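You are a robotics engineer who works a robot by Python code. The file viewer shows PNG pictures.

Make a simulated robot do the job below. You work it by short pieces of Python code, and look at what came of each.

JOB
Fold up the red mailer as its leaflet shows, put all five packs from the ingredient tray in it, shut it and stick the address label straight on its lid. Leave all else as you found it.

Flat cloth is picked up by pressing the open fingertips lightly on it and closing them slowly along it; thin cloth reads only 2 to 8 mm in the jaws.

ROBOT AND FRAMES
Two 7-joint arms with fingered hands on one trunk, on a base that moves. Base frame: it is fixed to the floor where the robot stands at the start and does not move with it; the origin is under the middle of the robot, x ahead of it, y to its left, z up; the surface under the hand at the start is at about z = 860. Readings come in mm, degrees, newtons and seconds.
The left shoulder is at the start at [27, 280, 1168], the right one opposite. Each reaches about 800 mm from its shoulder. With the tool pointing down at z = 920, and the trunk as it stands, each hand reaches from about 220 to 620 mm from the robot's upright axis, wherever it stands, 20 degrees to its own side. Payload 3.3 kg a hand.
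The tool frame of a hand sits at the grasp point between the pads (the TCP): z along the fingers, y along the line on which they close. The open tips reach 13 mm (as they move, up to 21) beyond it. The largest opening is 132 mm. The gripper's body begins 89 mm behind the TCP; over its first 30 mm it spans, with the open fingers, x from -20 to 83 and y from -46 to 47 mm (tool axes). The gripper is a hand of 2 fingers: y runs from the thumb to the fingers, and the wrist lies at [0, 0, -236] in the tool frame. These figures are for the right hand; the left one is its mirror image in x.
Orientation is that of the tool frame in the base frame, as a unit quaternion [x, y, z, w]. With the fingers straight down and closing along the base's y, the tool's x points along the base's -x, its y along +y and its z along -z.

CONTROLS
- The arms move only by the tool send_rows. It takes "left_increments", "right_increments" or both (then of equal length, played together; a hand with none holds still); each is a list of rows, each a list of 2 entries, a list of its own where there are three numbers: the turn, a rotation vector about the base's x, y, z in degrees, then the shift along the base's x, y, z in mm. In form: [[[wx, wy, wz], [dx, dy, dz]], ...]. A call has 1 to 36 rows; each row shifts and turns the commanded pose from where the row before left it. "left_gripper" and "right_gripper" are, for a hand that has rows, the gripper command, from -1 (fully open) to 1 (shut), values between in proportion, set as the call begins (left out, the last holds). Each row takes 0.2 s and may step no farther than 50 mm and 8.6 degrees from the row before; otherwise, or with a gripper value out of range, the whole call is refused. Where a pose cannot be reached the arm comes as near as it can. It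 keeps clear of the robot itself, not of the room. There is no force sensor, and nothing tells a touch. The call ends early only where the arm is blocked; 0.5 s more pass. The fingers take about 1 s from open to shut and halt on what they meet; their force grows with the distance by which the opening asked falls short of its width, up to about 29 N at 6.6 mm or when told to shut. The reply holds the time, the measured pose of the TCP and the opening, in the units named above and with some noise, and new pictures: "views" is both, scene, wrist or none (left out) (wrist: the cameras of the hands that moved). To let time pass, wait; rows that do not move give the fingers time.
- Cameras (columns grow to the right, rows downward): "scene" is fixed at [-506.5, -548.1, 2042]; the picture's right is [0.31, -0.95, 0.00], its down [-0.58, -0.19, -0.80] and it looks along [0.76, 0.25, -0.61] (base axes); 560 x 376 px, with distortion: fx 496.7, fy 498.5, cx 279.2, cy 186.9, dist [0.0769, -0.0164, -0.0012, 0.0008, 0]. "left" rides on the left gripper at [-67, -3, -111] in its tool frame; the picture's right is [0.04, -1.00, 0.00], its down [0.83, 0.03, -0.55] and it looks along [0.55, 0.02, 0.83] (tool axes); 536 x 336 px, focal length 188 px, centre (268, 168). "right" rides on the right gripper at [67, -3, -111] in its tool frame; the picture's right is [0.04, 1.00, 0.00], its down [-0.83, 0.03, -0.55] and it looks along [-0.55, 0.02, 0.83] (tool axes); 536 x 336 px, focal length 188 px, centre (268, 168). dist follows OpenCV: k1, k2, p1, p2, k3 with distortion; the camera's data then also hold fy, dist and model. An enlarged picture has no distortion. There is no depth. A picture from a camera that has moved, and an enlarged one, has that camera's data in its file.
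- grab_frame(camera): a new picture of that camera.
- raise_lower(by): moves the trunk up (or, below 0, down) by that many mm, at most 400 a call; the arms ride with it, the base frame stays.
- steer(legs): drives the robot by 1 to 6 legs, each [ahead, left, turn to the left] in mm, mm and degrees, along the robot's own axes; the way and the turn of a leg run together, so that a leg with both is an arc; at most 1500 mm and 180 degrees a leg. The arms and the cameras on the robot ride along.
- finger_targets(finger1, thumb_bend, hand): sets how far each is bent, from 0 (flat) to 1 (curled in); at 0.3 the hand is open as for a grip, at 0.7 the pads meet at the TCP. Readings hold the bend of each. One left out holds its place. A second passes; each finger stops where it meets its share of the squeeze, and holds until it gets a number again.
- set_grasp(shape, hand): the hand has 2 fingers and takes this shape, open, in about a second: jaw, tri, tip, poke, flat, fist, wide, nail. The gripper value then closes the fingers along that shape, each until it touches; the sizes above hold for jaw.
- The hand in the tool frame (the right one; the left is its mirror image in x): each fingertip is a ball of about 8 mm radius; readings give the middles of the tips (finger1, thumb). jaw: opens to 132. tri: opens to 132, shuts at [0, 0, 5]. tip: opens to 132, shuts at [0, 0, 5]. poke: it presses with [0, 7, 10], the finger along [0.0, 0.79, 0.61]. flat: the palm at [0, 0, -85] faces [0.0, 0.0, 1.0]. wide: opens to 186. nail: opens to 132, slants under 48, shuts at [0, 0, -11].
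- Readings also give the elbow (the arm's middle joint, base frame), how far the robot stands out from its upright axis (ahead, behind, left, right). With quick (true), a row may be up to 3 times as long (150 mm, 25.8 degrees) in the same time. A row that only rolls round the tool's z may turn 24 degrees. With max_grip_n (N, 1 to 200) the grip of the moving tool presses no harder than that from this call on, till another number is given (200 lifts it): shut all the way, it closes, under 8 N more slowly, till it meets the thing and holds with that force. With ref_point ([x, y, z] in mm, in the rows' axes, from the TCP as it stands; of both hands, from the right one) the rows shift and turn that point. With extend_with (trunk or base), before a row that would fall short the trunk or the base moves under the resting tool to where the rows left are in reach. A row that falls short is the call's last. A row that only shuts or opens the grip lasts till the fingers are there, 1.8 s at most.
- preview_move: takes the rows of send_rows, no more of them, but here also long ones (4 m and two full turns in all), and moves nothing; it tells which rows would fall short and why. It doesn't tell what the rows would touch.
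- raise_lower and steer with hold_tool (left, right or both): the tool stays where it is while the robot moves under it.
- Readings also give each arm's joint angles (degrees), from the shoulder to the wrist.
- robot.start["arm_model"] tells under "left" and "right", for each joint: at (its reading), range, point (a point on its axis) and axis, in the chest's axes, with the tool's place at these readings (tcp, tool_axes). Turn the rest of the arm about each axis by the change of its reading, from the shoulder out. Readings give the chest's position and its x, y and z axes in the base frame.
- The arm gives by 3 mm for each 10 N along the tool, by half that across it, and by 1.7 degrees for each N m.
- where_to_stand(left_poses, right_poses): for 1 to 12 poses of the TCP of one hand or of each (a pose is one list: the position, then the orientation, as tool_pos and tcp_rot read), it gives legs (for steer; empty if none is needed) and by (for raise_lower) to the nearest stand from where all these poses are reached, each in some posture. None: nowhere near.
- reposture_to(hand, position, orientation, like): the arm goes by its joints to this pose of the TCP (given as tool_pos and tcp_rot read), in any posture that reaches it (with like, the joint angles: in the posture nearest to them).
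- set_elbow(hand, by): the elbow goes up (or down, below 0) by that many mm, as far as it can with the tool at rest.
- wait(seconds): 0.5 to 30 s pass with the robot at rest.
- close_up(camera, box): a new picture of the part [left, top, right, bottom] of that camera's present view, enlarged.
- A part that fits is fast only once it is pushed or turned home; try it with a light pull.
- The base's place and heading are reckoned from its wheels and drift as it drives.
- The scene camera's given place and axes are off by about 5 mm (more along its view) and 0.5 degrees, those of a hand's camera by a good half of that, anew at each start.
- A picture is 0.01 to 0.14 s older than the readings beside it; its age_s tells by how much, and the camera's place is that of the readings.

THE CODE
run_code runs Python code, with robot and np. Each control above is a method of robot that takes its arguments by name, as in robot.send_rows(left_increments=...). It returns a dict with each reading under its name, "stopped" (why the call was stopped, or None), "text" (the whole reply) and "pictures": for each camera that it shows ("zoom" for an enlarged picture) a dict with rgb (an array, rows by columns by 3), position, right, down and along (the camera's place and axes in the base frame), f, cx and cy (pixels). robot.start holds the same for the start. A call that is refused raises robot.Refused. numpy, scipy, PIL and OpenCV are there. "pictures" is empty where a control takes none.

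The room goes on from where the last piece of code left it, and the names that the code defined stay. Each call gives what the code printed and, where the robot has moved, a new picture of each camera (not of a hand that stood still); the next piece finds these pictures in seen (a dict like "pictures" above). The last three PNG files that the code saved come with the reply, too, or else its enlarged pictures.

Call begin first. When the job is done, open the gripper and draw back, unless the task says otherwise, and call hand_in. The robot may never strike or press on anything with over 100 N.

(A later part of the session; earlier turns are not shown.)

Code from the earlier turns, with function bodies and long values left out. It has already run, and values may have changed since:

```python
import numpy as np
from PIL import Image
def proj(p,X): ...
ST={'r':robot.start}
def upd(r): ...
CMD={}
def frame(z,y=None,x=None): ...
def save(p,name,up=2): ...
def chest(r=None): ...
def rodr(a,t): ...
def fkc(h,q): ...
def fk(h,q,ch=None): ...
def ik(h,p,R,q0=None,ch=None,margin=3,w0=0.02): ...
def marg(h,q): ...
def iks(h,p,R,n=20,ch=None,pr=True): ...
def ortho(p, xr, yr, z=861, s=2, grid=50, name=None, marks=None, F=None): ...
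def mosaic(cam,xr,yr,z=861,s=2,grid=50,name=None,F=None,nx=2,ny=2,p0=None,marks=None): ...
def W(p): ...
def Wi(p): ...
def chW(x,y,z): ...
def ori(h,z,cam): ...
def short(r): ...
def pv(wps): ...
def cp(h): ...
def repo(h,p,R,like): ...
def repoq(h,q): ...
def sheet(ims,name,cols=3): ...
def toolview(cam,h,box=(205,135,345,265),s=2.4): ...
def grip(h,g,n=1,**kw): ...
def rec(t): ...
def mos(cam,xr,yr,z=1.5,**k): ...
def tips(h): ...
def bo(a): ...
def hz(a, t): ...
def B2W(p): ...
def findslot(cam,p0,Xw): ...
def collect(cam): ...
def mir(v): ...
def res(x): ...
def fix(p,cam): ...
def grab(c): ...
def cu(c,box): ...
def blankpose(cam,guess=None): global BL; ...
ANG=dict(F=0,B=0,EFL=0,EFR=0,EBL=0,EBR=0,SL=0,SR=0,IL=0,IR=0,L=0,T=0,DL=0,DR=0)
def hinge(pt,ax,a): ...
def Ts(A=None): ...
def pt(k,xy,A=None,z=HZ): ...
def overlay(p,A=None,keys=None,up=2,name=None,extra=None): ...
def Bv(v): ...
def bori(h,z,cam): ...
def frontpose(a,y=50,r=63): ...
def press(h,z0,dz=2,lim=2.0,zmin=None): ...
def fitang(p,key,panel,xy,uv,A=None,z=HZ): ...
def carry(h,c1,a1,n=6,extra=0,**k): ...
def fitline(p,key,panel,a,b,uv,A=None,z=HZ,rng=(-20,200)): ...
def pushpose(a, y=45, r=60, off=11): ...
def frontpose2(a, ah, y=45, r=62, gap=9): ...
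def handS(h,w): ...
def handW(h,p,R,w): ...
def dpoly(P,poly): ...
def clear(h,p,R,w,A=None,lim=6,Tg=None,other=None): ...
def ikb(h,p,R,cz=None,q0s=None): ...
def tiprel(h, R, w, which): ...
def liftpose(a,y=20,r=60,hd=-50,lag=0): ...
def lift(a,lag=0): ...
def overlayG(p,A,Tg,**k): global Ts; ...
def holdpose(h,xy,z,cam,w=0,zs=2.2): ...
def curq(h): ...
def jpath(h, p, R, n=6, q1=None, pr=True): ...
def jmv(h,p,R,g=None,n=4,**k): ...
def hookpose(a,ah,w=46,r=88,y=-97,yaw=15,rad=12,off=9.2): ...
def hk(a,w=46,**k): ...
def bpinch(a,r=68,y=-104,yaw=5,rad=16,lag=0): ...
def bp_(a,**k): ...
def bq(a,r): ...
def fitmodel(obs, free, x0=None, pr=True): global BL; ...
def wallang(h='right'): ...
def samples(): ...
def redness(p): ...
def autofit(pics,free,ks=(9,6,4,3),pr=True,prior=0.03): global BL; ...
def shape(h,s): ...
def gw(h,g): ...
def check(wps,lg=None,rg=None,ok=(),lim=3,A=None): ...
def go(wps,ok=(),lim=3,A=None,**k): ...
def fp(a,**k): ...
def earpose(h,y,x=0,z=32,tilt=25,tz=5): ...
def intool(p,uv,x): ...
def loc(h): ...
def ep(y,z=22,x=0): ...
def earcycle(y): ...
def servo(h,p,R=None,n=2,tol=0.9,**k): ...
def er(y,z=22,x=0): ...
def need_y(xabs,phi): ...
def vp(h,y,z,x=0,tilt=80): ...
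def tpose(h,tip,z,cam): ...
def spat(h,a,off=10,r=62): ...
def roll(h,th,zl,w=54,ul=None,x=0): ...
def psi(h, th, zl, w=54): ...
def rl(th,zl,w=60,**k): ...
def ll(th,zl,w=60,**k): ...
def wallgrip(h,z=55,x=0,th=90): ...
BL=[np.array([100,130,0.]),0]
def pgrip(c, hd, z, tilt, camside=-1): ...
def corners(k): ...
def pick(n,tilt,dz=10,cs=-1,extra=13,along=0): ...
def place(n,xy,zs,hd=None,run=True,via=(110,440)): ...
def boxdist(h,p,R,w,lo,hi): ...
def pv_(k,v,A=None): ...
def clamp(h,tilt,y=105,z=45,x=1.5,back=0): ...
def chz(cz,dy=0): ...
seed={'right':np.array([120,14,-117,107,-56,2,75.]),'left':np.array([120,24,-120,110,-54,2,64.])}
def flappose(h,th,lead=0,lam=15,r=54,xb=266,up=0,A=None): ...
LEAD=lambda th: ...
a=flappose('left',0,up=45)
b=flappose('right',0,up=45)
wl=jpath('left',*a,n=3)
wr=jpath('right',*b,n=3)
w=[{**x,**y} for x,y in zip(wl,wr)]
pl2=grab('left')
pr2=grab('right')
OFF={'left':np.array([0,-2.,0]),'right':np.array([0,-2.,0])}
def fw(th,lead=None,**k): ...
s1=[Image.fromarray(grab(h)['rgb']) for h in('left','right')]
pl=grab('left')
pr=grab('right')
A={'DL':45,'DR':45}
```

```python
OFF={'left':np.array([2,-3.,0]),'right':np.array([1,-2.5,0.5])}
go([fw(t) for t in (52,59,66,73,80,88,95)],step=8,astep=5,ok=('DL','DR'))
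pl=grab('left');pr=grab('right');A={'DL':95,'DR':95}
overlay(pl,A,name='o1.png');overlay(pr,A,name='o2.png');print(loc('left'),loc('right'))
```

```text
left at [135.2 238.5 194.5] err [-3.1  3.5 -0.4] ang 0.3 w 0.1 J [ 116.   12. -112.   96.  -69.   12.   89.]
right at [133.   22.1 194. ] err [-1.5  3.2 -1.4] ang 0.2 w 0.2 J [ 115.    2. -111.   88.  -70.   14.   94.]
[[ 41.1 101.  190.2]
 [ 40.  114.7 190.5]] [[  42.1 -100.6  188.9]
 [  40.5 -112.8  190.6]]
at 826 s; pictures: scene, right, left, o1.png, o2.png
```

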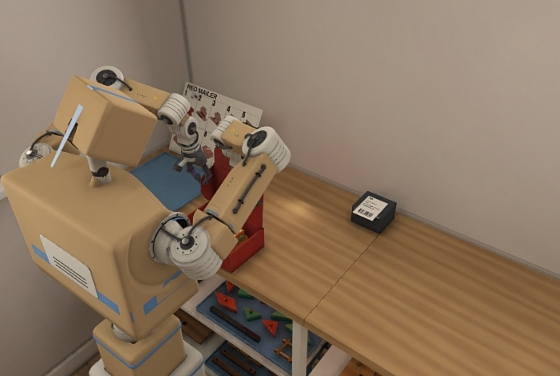

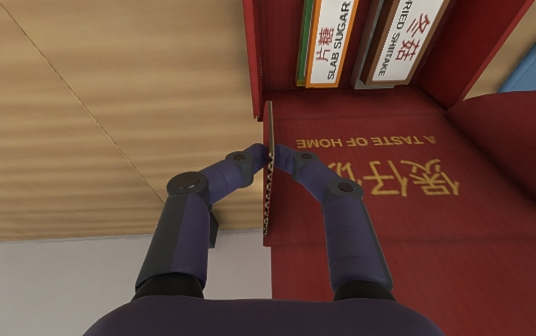

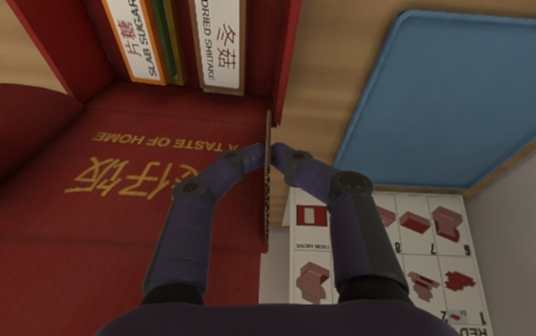

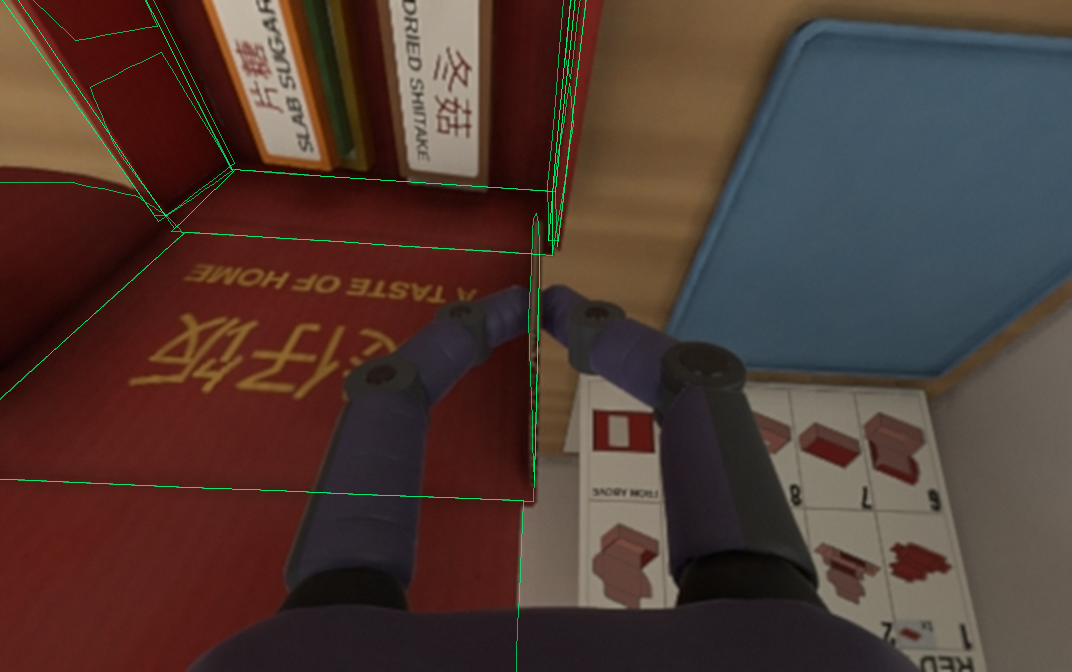

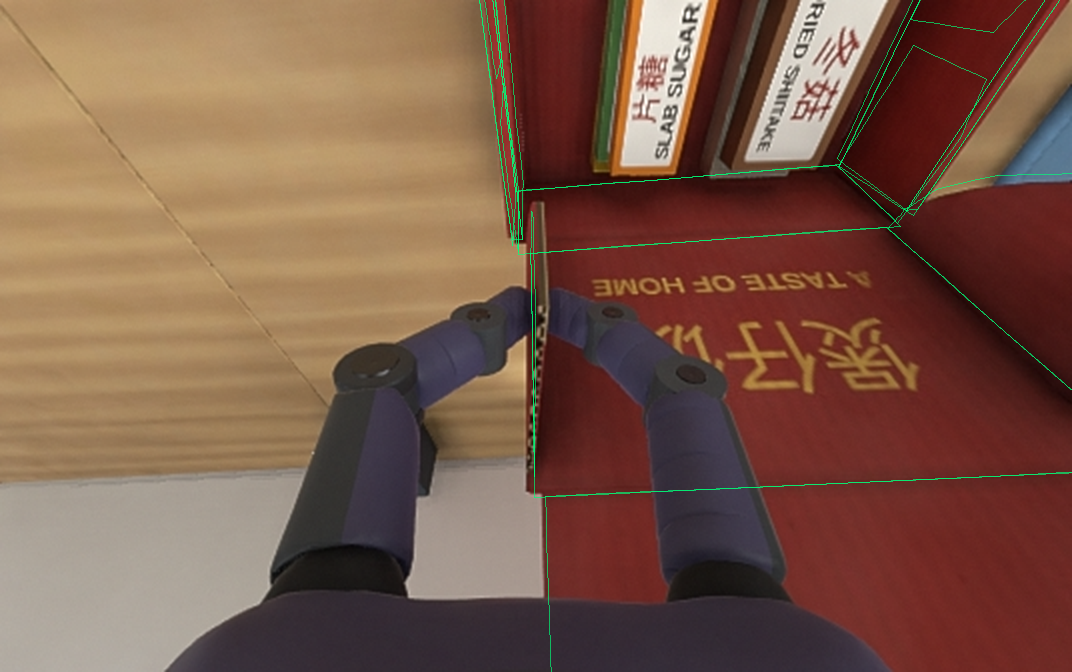

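```python
w=[fw(t) for t in (102,109,116,123,129,135)];pv(w)
go(w,step=8,astep=5,ok=('DL','DR'))
pl=grab('left');pr=grab('right');A={'DL':135,'DR':135}
overlay(pl,A,name='o1.png');overlay(pr,A,name='o2.png');print(loc('left'),loc('right'))
```

```text
PV: every row is in reach
left at [151.6 205.8 193.3] err [-1.9  4.5 -0.6] ang 0.4 w 0.1 J [ 115.    4. -112.   86.  -70.   14.  113.]
right at [149.   53.6 194.5] err [-1.5  1.4  0.1] ang 0.5 w 0.2 J [ 114.   -6. -112.   76.  -71.   17.  115.]
[[ 61.2  69.6 189.6]
 [ 54.4  81.5 188.8]] [[ 60.5 -70.  190. ]
 [ 53.9 -80.5 190.7]]
at 827 s; pictures: scene, right, left, o1.png, o2.png
```

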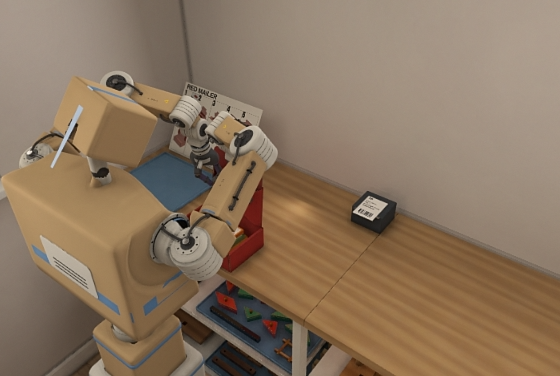

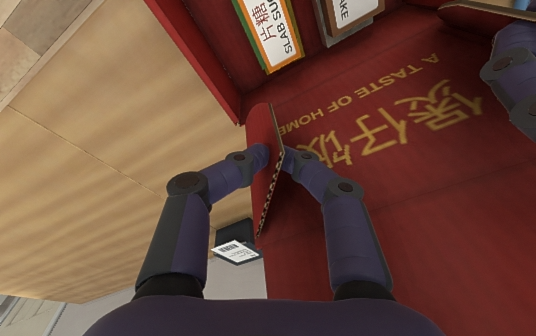

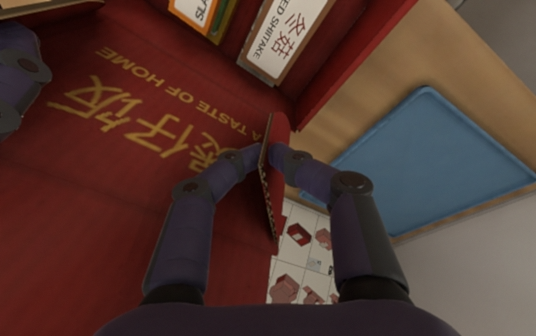

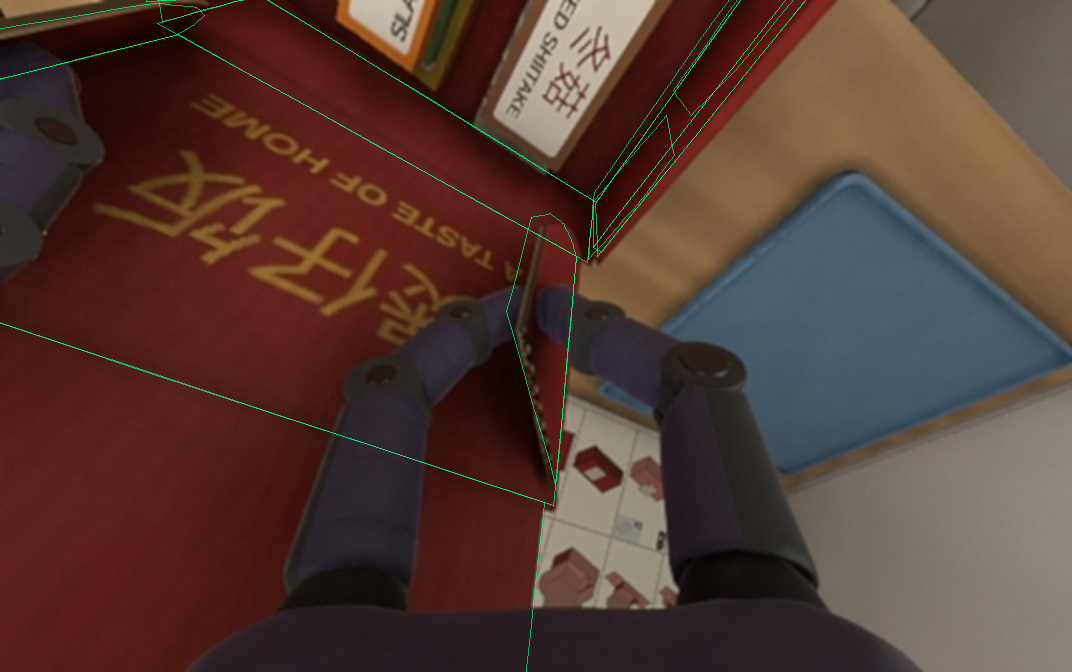

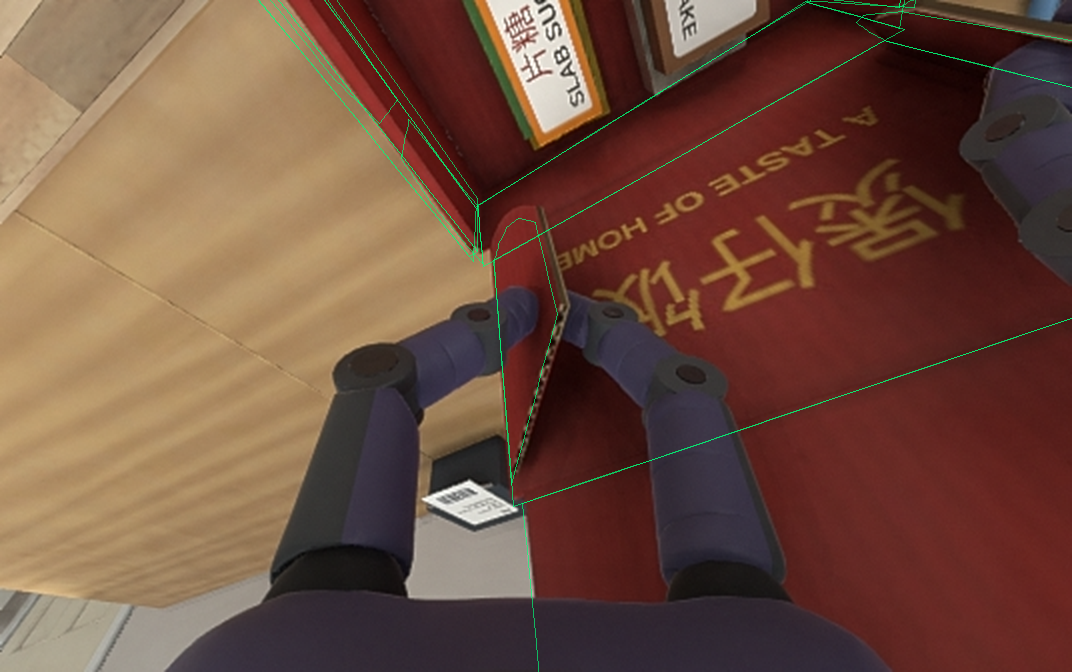

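```python
go([fw(t) for t in (126,117,108)]+[fw(98,-4)],step=8,astep=5,ok=('DL','DR'))
upd(robot.send_rows(left_increments=[[[0,0,0],[0,0,0]]]*4,right_increments=[[[0,0,0],[0,0,0]]]*4,left_gripper=1-2*36/132,right_gripper=1-2*36/132))
pl=grab('left');pr=grab('right');ANG.update(DL=90,DR=90)
autofit([pl,pr],['x','y','a','B','L','DL','DR']);print(BL)
overlay(pl,name='o1.png');overlay(pr,name='o2.png');print(loc('left'),loc('right'))
```

```text
left at [135.  233.5 194.5] err [-3.6  1.4 -0.3] ang 0.4 w 0.1 J [ 118.   10. -115.   97.  -66.   13.   89.]
right at [135.   26.6 196. ] err [0.2 4.9 0.7] ang 0.1 w 0.2 J [ 117.    1. -114.   88.  -68.   16.   92.]
x=89.7(1.5) y=127.2(0.9) a=2.0(0.6) B=86.5(2.3) L=2.1(3.8) DL=32.9(5.2) DR=96.5(3.7) n [18, 35] med 0.38
[array([ 89.7, 127.2,   0. ]), np.float64(2.0210014123242557)]
[[ 53.   78.8 190.5]
 [ 50.9 131.5 188.8]] [[  44.8  -78.1  191.9]
 [  38.5 -130.3  191.3]]
at 832 s; pictures: scene, right, left, o1.png, o2.png
```

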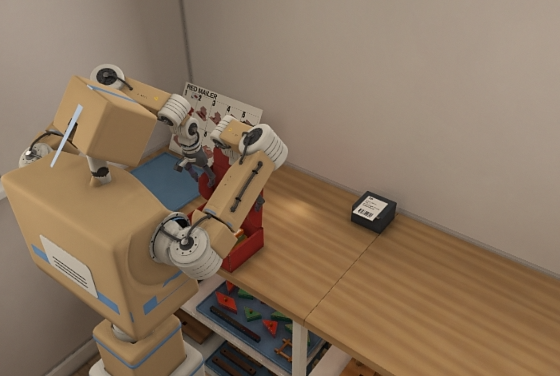

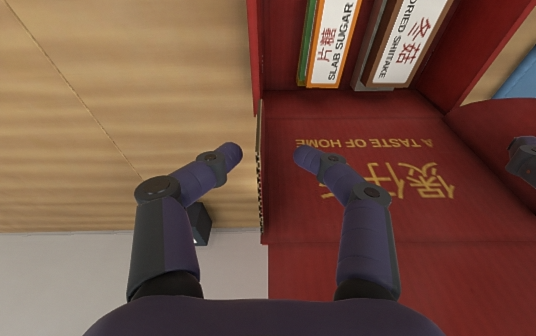

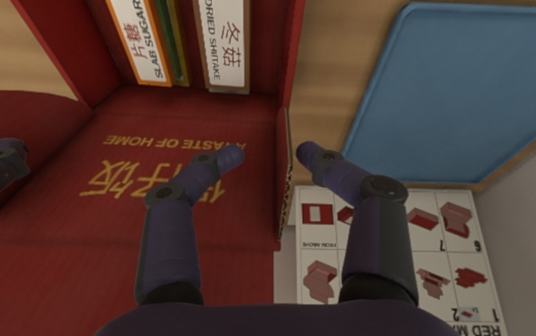

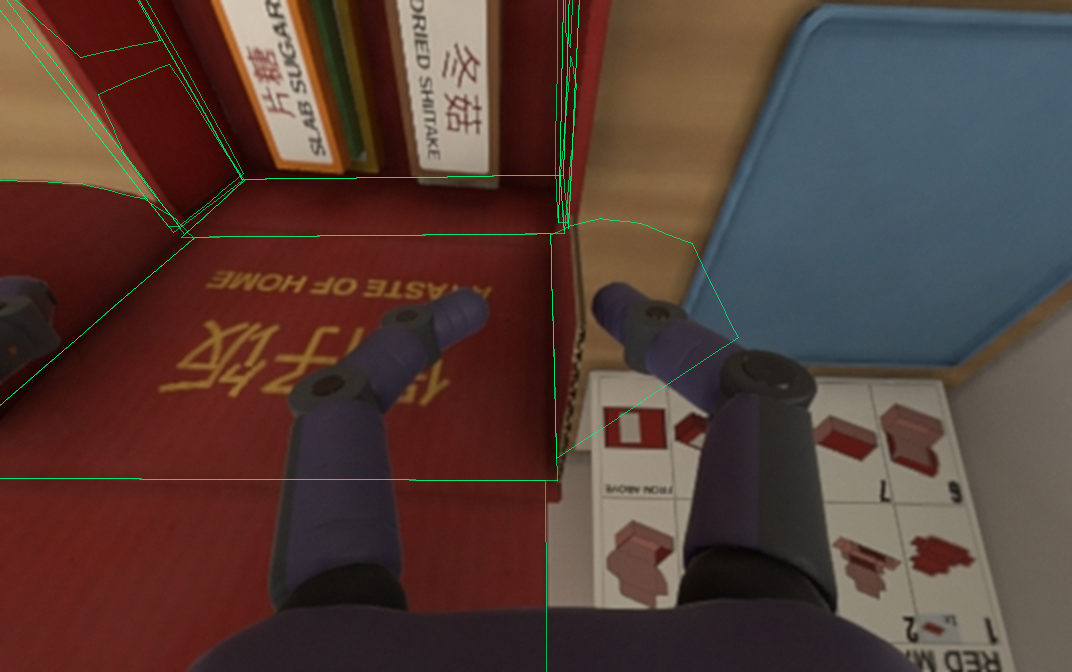

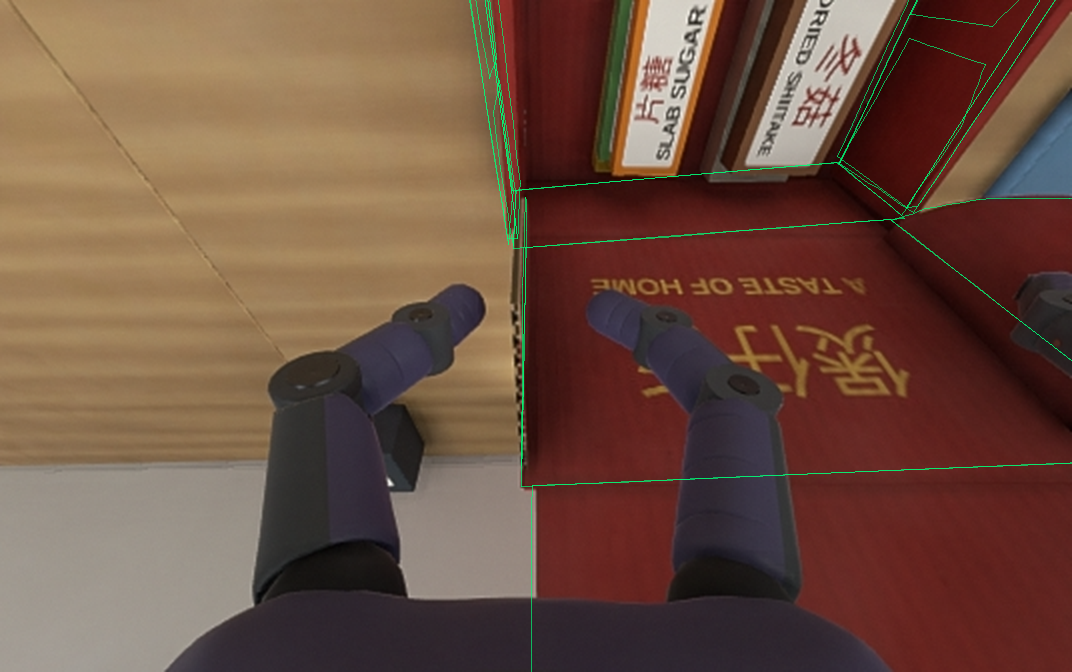

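```python
BL[0]=np.array([94.1,130.2,0]);BL[1]=-0.73;ANG.update(B=83.7,L=2.6,DL=86,DR=90)
def px(p,P): 
    return np.round(np.array(proj(p,W(P))).ravel()*2,0)
for h,p,k,s in(('left',pl,'DL',1),('right',pr,'DR',-1)):
    print(h,'crease top',px(p,pt(k,(305,s*113))),[(t,px(p,pt(k,(282,s*182),{k:t}))) for t in(80,85,90,95)])
overlay(pl,name='o1.png');overlay(pr,name='o2.png')
a=Image.fromarray(pl['rgb']).resize((1072,672),Image.BICUBIC).crop((480,180,680,540)).resize((400,720),Image.BICUBIC)
b=Image.fromarray(pr['rgb']).resize((1072,672),Image.BICUBIC).crop((420,180,620,540)).resize((400,720),Image.BICUBIC)
sheet([a,b],'a.png',2)
```

```text
left crease top [550. 480.] [(80, array([603., 319.])), (85, array([583., 316.])), (90, array([563., 315.])), (95, array([542., 315.]))]
right crease top [519. 474.] [(80, array([466., 314.])), (85, array([485., 311.])), (90, array([505., 310.])), (95, array([525., 310.]))]
at 832 s; pictures: o1.png, o2.png, a.png
```

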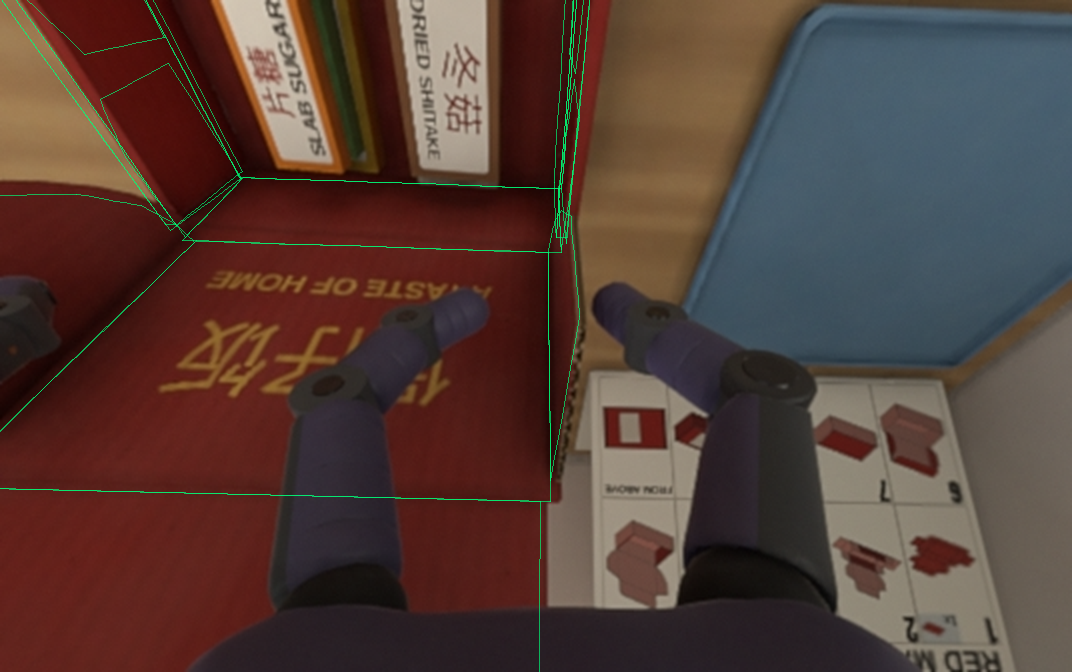

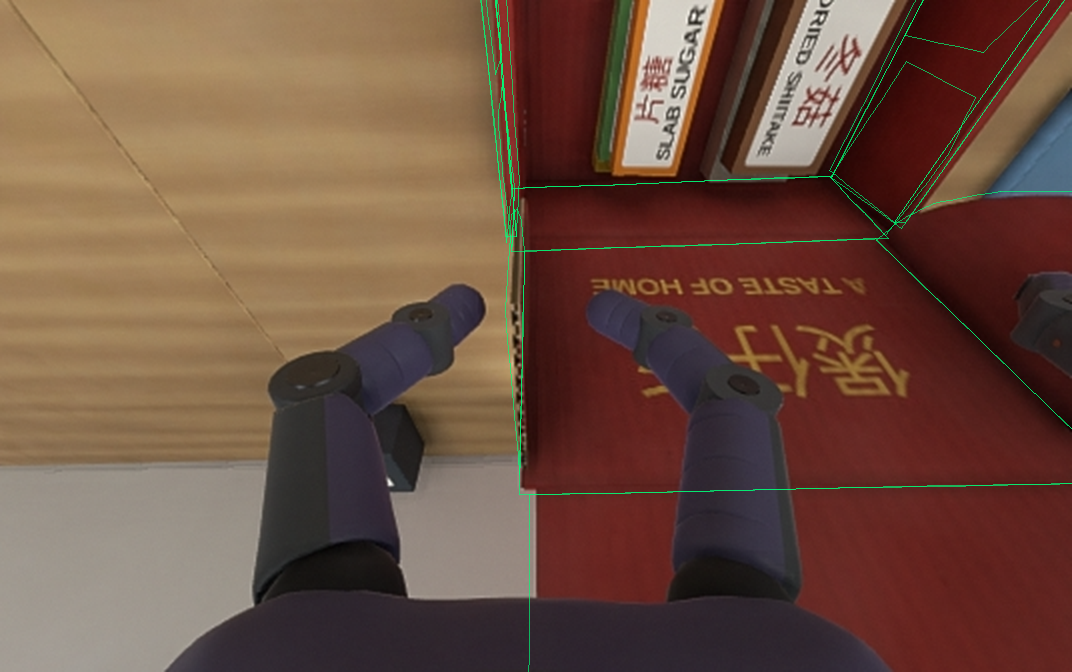

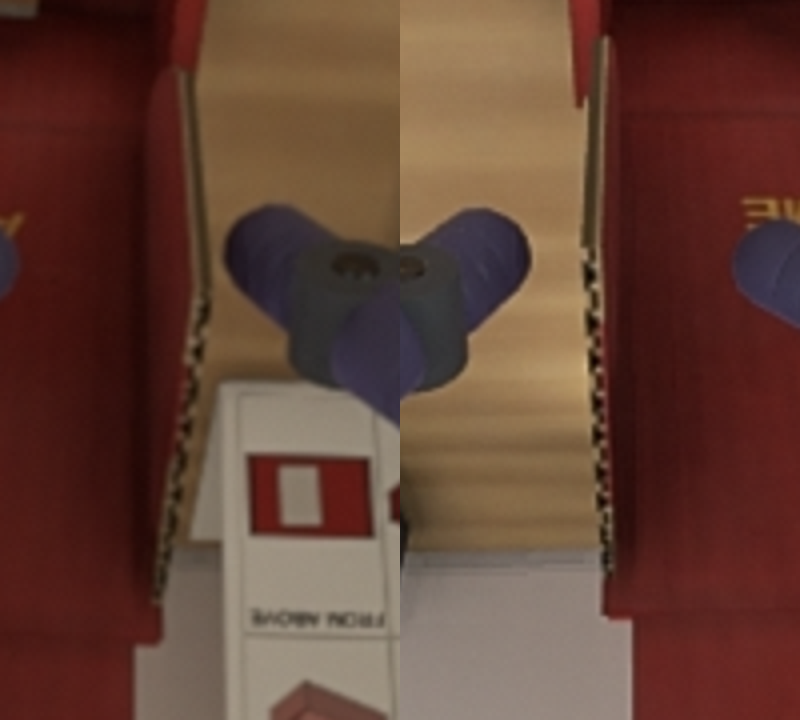

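```python
BL[0]=np.array([94.1,132.6,0])
for h in('left','right'):
    p,R=flappose(h,94,-2);servo(h,p,R,n=2,ok='all',step=8)
Z=[[[0,0,0],[0,0,0]]]
upd(robot.send_rows(left_increments=Z*4,right_increments=Z*4,left_gripper=1,right_gripper=1,max_grip_n=10))
upd(robot.send_rows(left_increments=Z*4,right_increments=Z*4,left_gripper=1-2*30/132,right_gripper=1-2*30/132))
pl=grab('left');pr=grab('right');ANG.update(DL=93,DR=93)
for h,p,k,s in(('left',pl,'DL',1),('right',pr,'DR',-1)):
    print(h,'crease top',px(p,pt(k,(305,s*113.9))),[(t,px(p,pt(k,(282,s*182),{k:t})+Bv([0,s*.9,0]))) for t in(80,85,90,95)])
a=Image.fromarray(pl['rgb']).resize((1072,672),Image.BICUBIC).crop((440,180,640,540)).resize((400,720),Image.BICUBIC)
b=Image.fromarray(pr['rgb']).resize((1072,672),Image.BICUBIC).crop((440,180,640,540)).resize((400,720),Image.BICUBIC)
sheet([a,b],'a.png',2)
w={}
for h in('left','right'): w[h]=flappose(h,94,-2,up=45)
go([w],step=15,ok=('DL','DR'))
```

```text
left at [136.  243.6 195.8] err [-2.6  2.3  1.2] ang 0.3 w 36.7 J [ 118.   12. -116.   98.  -66.   13.   86.]
left at [135.9 240.1 194. ] err [-3.   0.6  0.1] ang 0.3 w 36.7 J [ 118.   11. -116.   97.  -66.   13.   86.]
left servo at [135.9 240.1 194. ] cmd [138.8 239.5 193.9]
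right at [132.1  26.9 196.4] err [-1.4  4.   1.5] ang 0.3 w 35.7 J [ 117.    0. -114.   88.  -67.   15.   91.]
right at [135.   22.9 194. ] err [0.4 3.3 0.3] ang 0.3 w 35.7 J [ 118.    1. -115.   89.  -66.   16.   91.]
right at [134.6  22.9 194.4] err [1.1 3.3 0. ] ang 0.2 w 35.7 J [ 118.    1. -115.   90.  -66.   16.   91.]
right servo at [134.6  22.9 194.4] cmd [133.4  19.6 194.4]
left crease top [545. 483.] [(80, array([589., 323.])), (85, array([569., 321.])), (90, array([549., 320.])), (95, array([528., 321.]))]
right crease top [526. 478.] [(80, array([480., 319.])), (85, array([500., 318.])), (90, array([520., 317.])), (95, array([540., 318.]))]
left at [125.3 244.3 239.1] err [-2.1  2.9  0.1] ang 0.3 w 31.7 J [ 124.   13. -112.   99.  -69.   18.   87.]
right at [124.   27.2 237.9] err [-0.7  4.2 -1.1] ang 0.3 w 31.8 J [ 123.    1. -111.   90.  -70.   21.   91.]
at 841 s; pictures: scene, right, left, a.png
```

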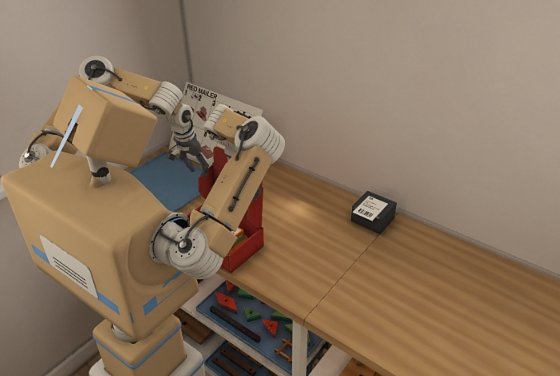

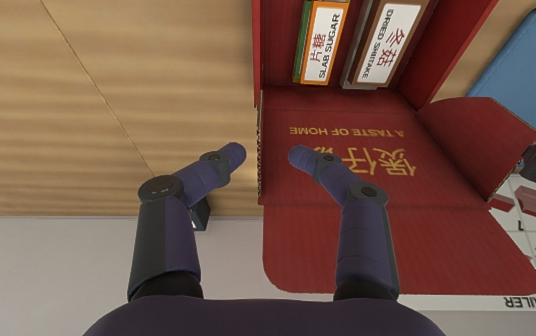

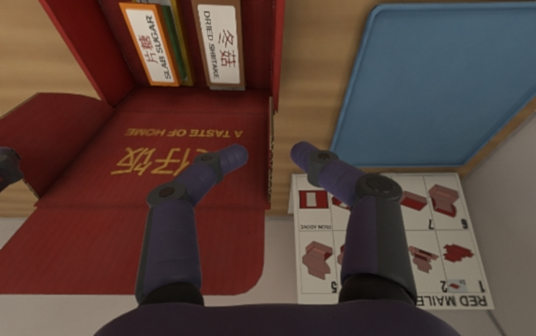

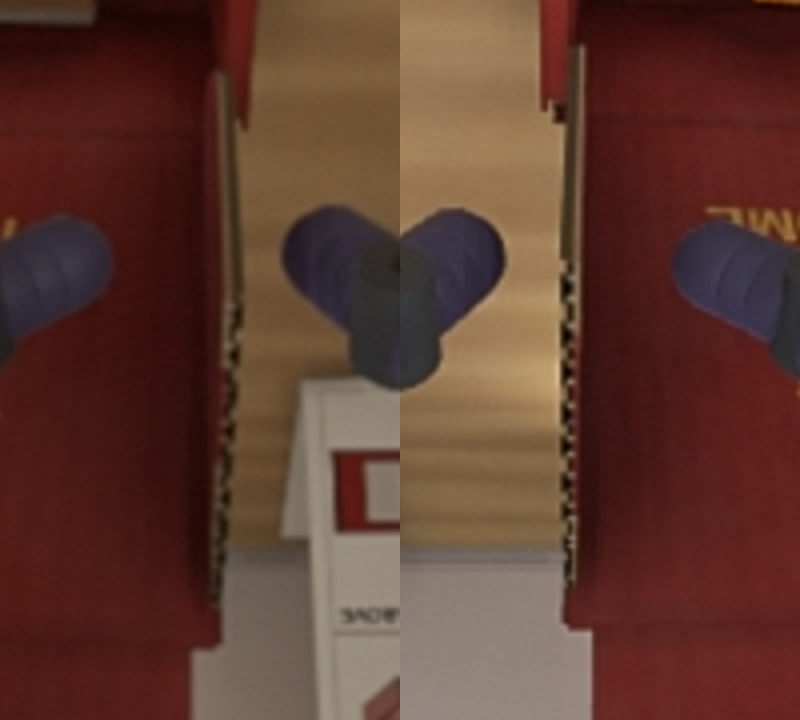

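```python
ANG.update(DL=89,DR=91.5)
def tuckpose(th,lead=0,lam=35,s=54,y=0,up=0,cs=1,A=None):
    A0={**(A or {}),'T':th};A1={**(A or {}),'T':th+lead};l=np.radians(lam)
    c=pt('T',(313+s,y),A0);d=pv_('T',[-np.cos(l),np.sin(l),0],A1);cam=pv_('T',[cs*np.sin(l),cs*np.cos(l),0],A1)
    return c-(5+up)*d,ori('right',d,cam)
TL=lambda th: np.interp(th,[0,4,60,85,105],[0,15,12,0,-12])
for cs in(1,-1):
  for lam in (25,40):
    q=np.array([118,8,-132,59,-55,54,-29.]) if cs<0 else np.array([118,8,-132,59,-55,54,150.])
    for th in (0,4,30,60,90,105):
        p,R=tuckpose(th,TL(th),lam,cs=cs);q,e=ik('right',W(p),R,q,margin=8,w0=0.01)
        print(cs,lam,th,np.round(q),'e%.1f'%e,{a:b for a,b in clear('right',p,R,2,{'T':th},lim=10).items() if not a.startswith('T')})
VL=(np.array([110,400,210.]),ori('left',[0.1,-0.6,-0.8],[0,1,0]))
w=[{'left':([110,330,270],CMD['left'][1]),'right':([100,-20,290],CMD['right'][1])}];print(check(w,lim=8));pv(w)
```

```text
1 25 0 [ 115.  -15. -129.   32.  -51.   67.  164.] e4.5 {}
1 25 4 [ 114.    3. -100.   70.  -60.   20.  164.] e0.0 {}
1 25 30 [ 94.  10. -74. 101. -76. -30. 164.] e10.3 {}
1 25 60 [ 62.   7. -64. 120. -76. -83. 142.] e0.0 {}
1 25 90 [  94.   -2. -121.  118.  -41.  -95.  164.] e0.0 {}
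1 25 105 [  98.  -11. -137.  114.  -26. -100.  164.] e0.0 {}
1 40 0 [ 109.    3. -109.   51.  -47.   50.  164.] e0.0 {}
1 40 4 [ 109.   16. -100.   81.  -43.   19.  164.] e0.0 {}
1 40 30 [ 107.   23. -102.  110.  -35.  -19.  160.] e0.0 {}
1 40 60 [  94.   24. -117.  124.   11.  -56.  109.] e0.0 {}
1 40 90 [  70.   21. -121.  118.   61.  -46.   47.] e0.0 {}
1 40 105 [  65.   19. -123.  112.   67.  -38.   40.] e0.0 {}
-1 25 0 [ 115.  -15. -133.   34.  -42.   70.   -8.] e0.0 {}
-1 25 4 [ 125.    1. -121.   76.  -36.   29.   -0.] e0.0 {}
-1 25 30 [ 130.    3. -121.  108.  -35.  -13.    8.] e0.0 {}
-1 25 60 [ 122.  -15. -124.  121.  -66.  -60.   38.] e0.0 {}
-1 25 90 [  87.   -0. -112.  117.  -62.  -97.   -6.] e0.0 {}
-1 25 105 [  87.   -6. -121.  111.  -62. -104.    0.] e0.0 {}
-1 40 0 [ 109.    3. -109.   51.  -46.   50.  -15.] e0.0 {}
-1 40 4 [ 111.   15. -105.   82.  -39.   20.  -13.] e0.0 {}
-1 40 30 [ 111.   22. -107.  110.  -31.  -18.  -19.] e0.0 {}
-1 40 60 [  98.   22. -122.  124.   13.  -56.  -69.] e0.0 {}
-1 40 90 [  73.   20. -125.  118.   63.  -47. -131.] e0.0 {}
-1 40 105 [  67.   18. -126.  112.   70.  -39. -138.] e0.0 {}
{}
PV: every row is in reach
at 841 s; pictures: scene
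```

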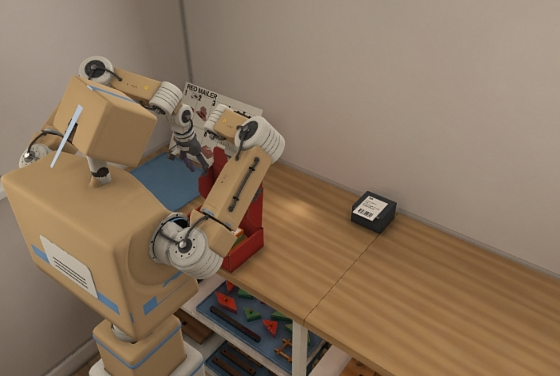

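```python
go(w,lim=8)
TP=lambda th,lead=None,**k: tuckpose(th,TL(th) if lead is None else lead,**{**dict(lam=40,cs=-1,y=-5),**k})
pre=TP(0,0,up=50)
wl=jpath('left',*VL,n=3);wr=jpath('right',pre[0]+[0,-15,0],pre[1],n=3)
for x in wr[:-1]: x['right']=(x['right'][0]+[-15,-30,15],x['right'][1])
w=[{**x,**y} for x,y in zip(wl,wr)];print(check(w,lim=10))
pv([{'right':x['right']} for x in w]+[{'right':TP(0,0)}]+[{'right':TP(t)} for t in(4,30,60,75,90,105)])
```

```text
left at [106.1 333.3 270.8] err [-3.9  3.3  0.8] ang 0.4 w 31.7 J [ 132.   30. -115.  110.  -72.   21.   80.]
right at [100.9 -18.  286.8] err [ 0.9  2.  -3.2] ang 0.3 w 31.8 J [ 133.   10. -111.  101.  -69.   27.   93.]
jpath left [ 114.   62. -118.   97.  -52.   36.  -47.] e 0.0
jpath right [ 114.    9. -111.   52.  -51.   56.  -20.] e 0.0
{'r T:ttip': (8.5, 2)}
PV: every row is in reach
at 843 s; pictures: scene, right, left
```

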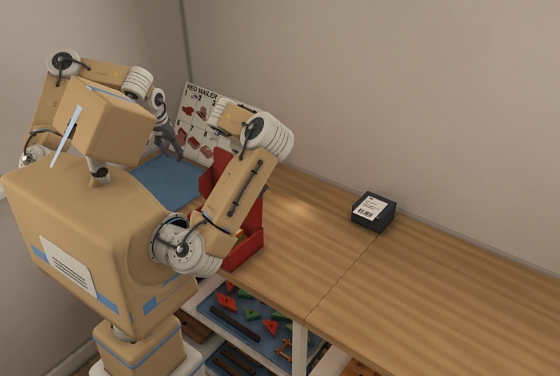

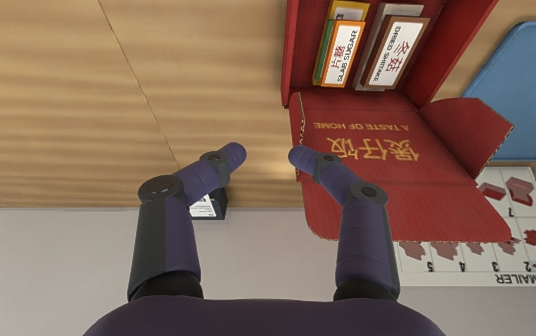

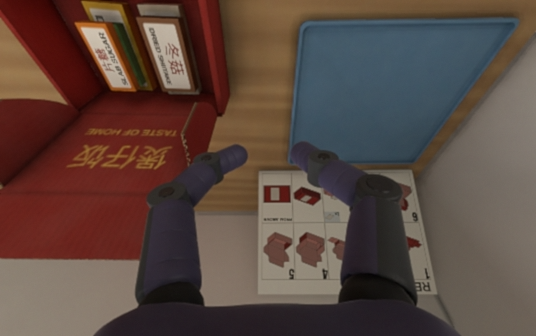

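```python
for x in w[:-1]: x['right']=(x['right'][0]+[0,0,12],x['right'][1])
go(w,lim=8)
pl=grab('left');pr=grab('right')
old=(BL[0].copy(),BL[1],dict(ANG))
autofit([pl,pr],['x','y','a','B','L']);print(BL)
overlay(pl,name='o1.png');overlay(pr,name='o2.png')
```

```text
left at [108.4 404.1 210.7] err [-1.6  4.1  0.7] ang 0.3 w 31.7 J [ 121.   62. -127.   98.  -48.   38.  -46.]
right at [198.9  79.5 326.5] err [ 0.6  3.6 -2.8] ang 0.1 w 31.8 J [ 119.   11. -122.   62.  -28.   57.   -2.]
x=92.9(0.4) y=128.2(0.6) a=-2.3(0.2) B=83.3(0.8) L=1.0(1.1) n [216, 124] med 0.84
[array([ 92.9, 128.2,   0. ]), np.float64(-2.319848704041638)]
at 846 s; pictures: scene, right, left, o1.png, o2.png
```

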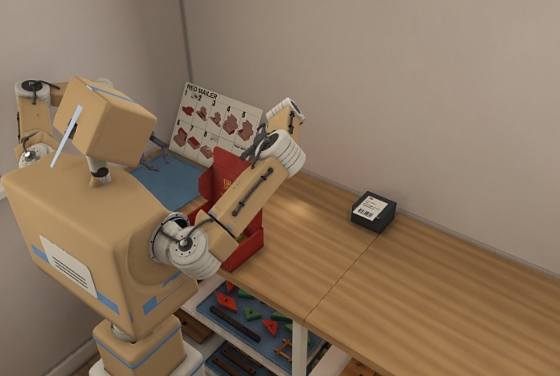

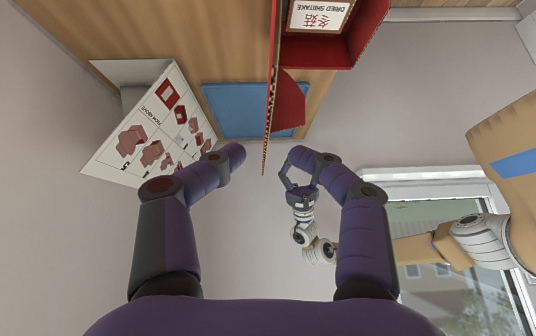

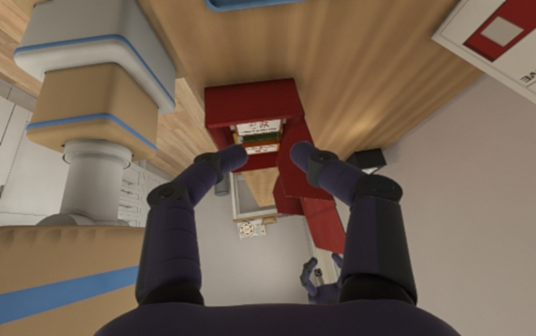

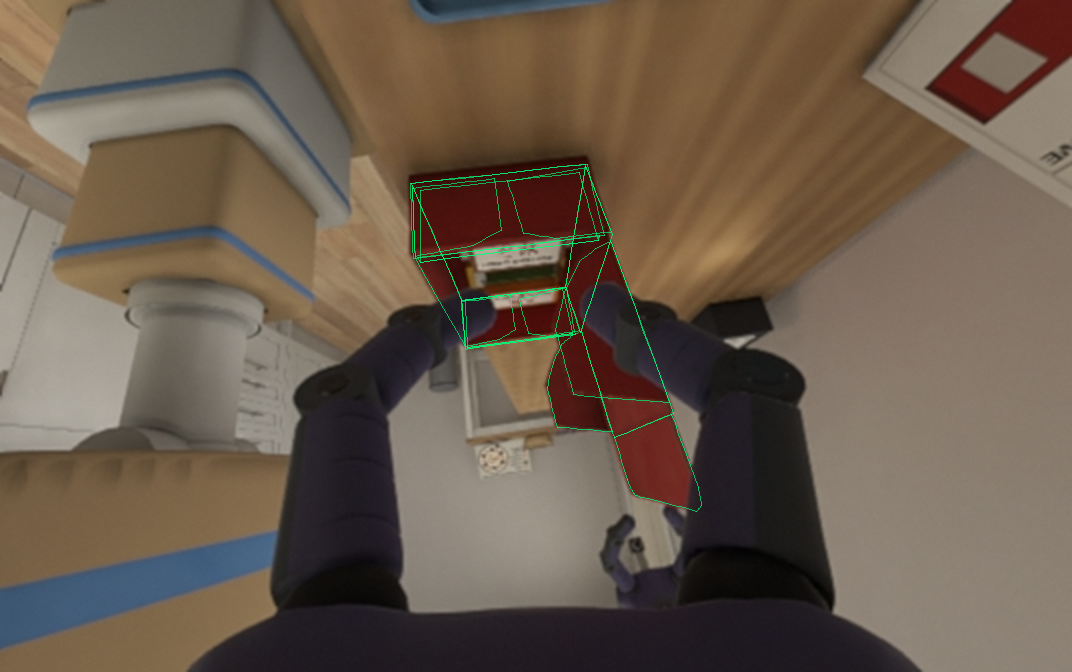

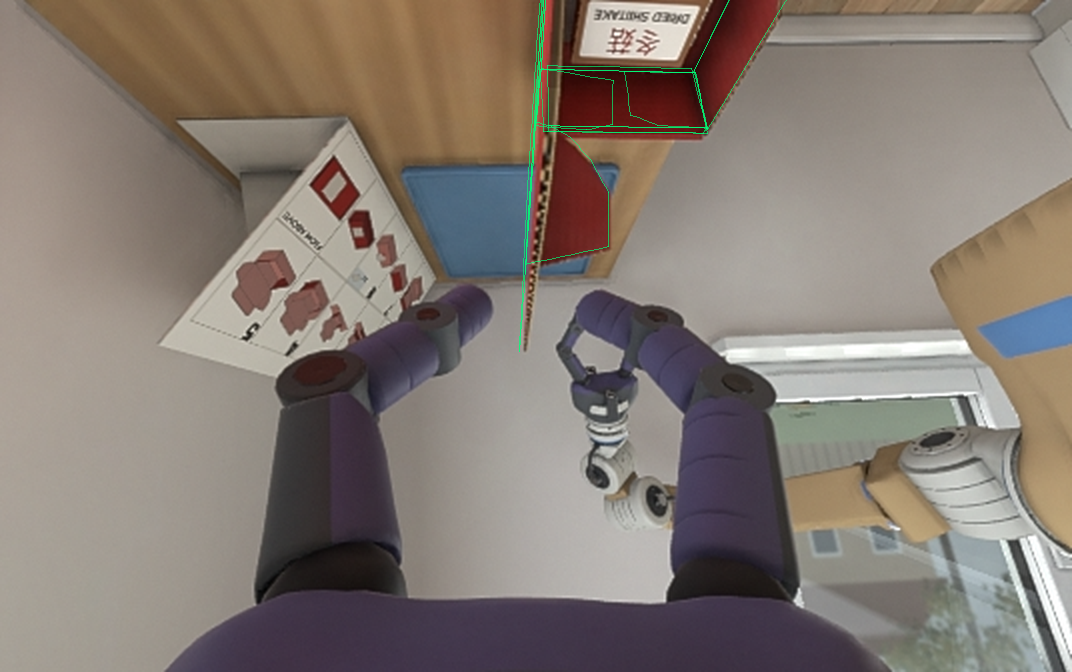

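```python
BL[0]=np.array([93.5,132.6,0]);BL[1]=-1.6;ANG.update(B=84,L=1.0)
OFFT=np.array([0,-3,1.5])
def tw(t,lead=None,**k):
    p,R=TP(t,lead,**k);return {'right':(p+OFFT,R),'A':{'T':t}}
go([tw(0,0)],step=12,ok=('T',))
grip('right',1,n=4,max_grip_n=24);print(loc('right'),ST['r']['right_width'])
go([tw(t) for t in(4,10,17,24,32,40)],step=8,astep=5,ok=('T',))
pl=grab('left');pr=grab('right');A={'T':40}
overlay(pl,A,name='o1.png');overlay(pr,A,name='o2.png')
```

```text
right at [200.1 122.  292.6] err [0.2 3.6 0.3] ang 0.3 w 31.8 J [ 114.    5. -121.   58.  -28.   53.    0.]
[[ 98.8  -6.5 289.5]
 [111.6  -7.3 289.1]] 0.1
right at [159.3 122.9 284.8] err [-1.7  3.4  3.3] ang 0.3 w 1.1 J [ 121.   18. -123.  118.  -16.  -30.  -17.]
at 854 s; pictures: scene, right, o1.png, o2.png
```

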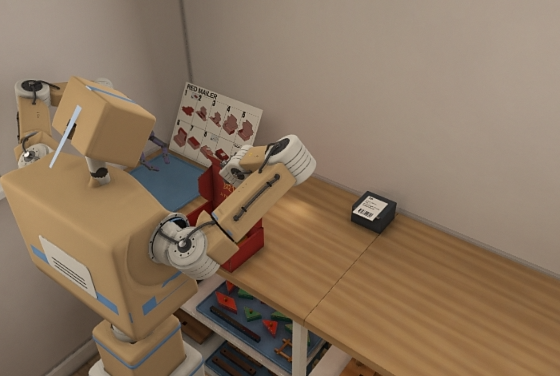

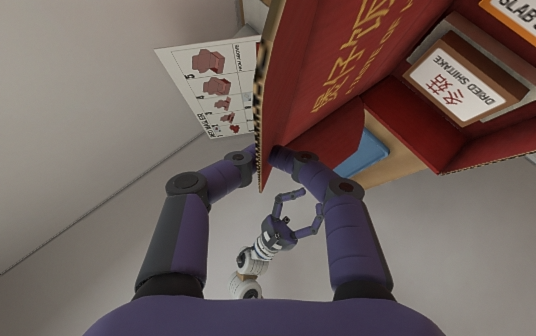

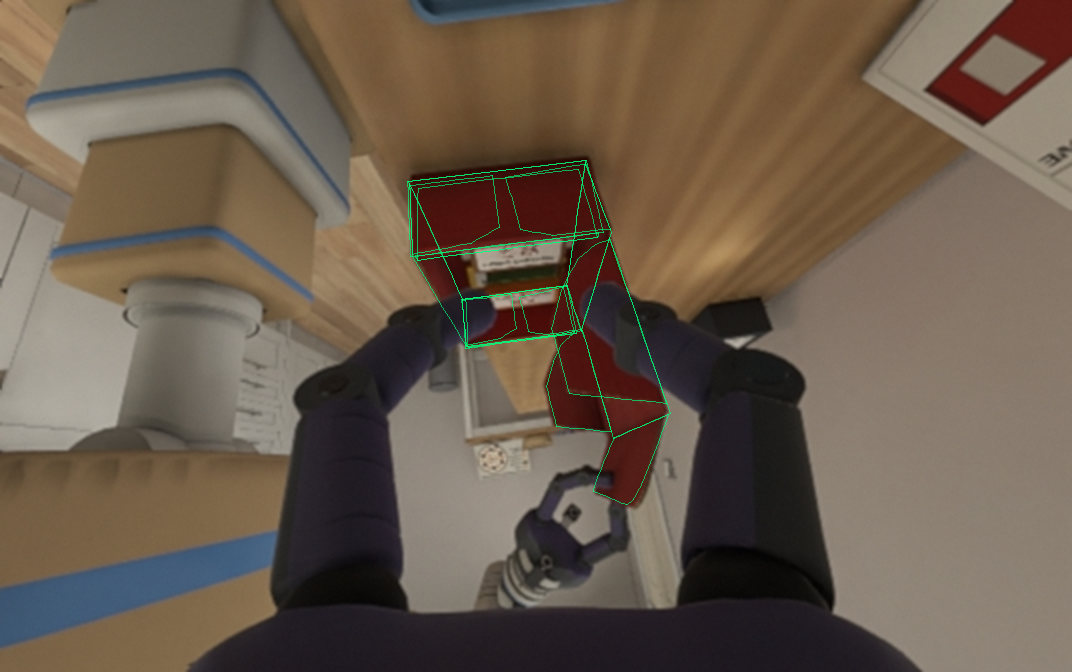

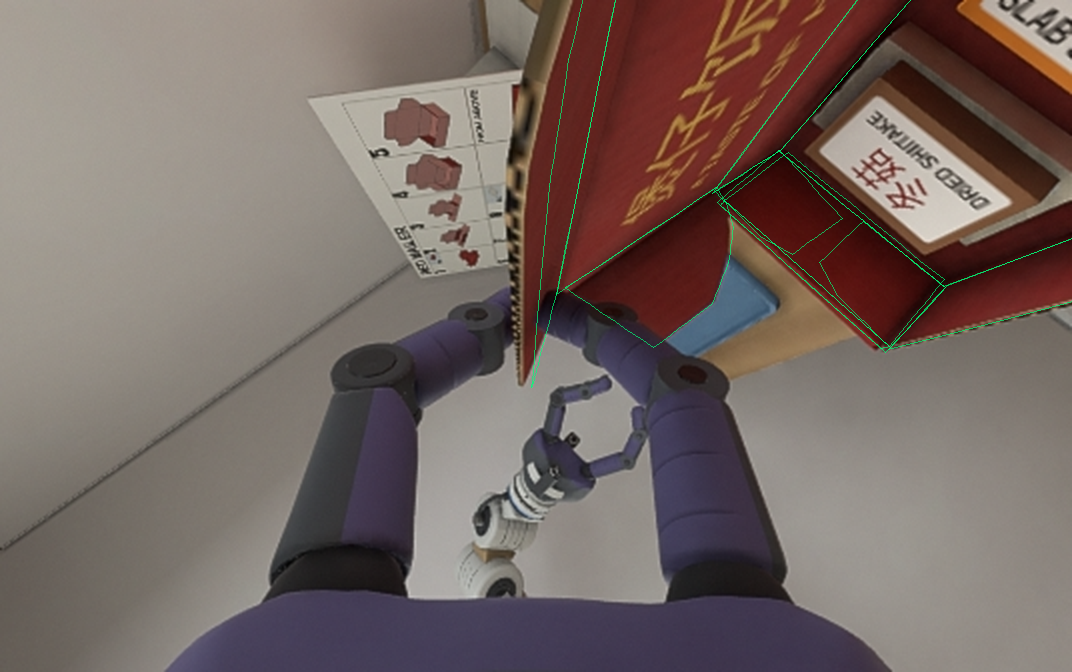

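```python
OFFT=np.array([1,-3,-2.5])
go([tw(t) for t in(47,54,61,68,75,82)],step=8,astep=5,ok=('T',))
pl=grab('left');overlay(pl,{'T':82},name='o0.png')
go([tw(t) for t in(89,96,103)],step=8,astep=5,ok=('T',),max_grip_n=14)
pl=grab('left');pr=grab('right');A={'T':103}
overlay(pl,A,name='o1.png');overlay(pr,A,name='o2.png');print(loc('right'))
```

```text
right at [139.1 124.8 244.9] err [-0.4  4.7  1.3] ang 0.4 w 0.8 J [  84.   17. -132.  121.   62.  -55. -118.]
right at [140.6 124.4 225.2] err [1.9 4.2 1.8] ang 0.3 w 0.0 J [  71.   17. -130.  114.   73.  -43. -137.]
[[ 50.5  -3.9 218.1]
 [ 51.2  -4.9 231.3]]
at 857 s; pictures: scene, right, o0.png, o1.png, o2.png
```

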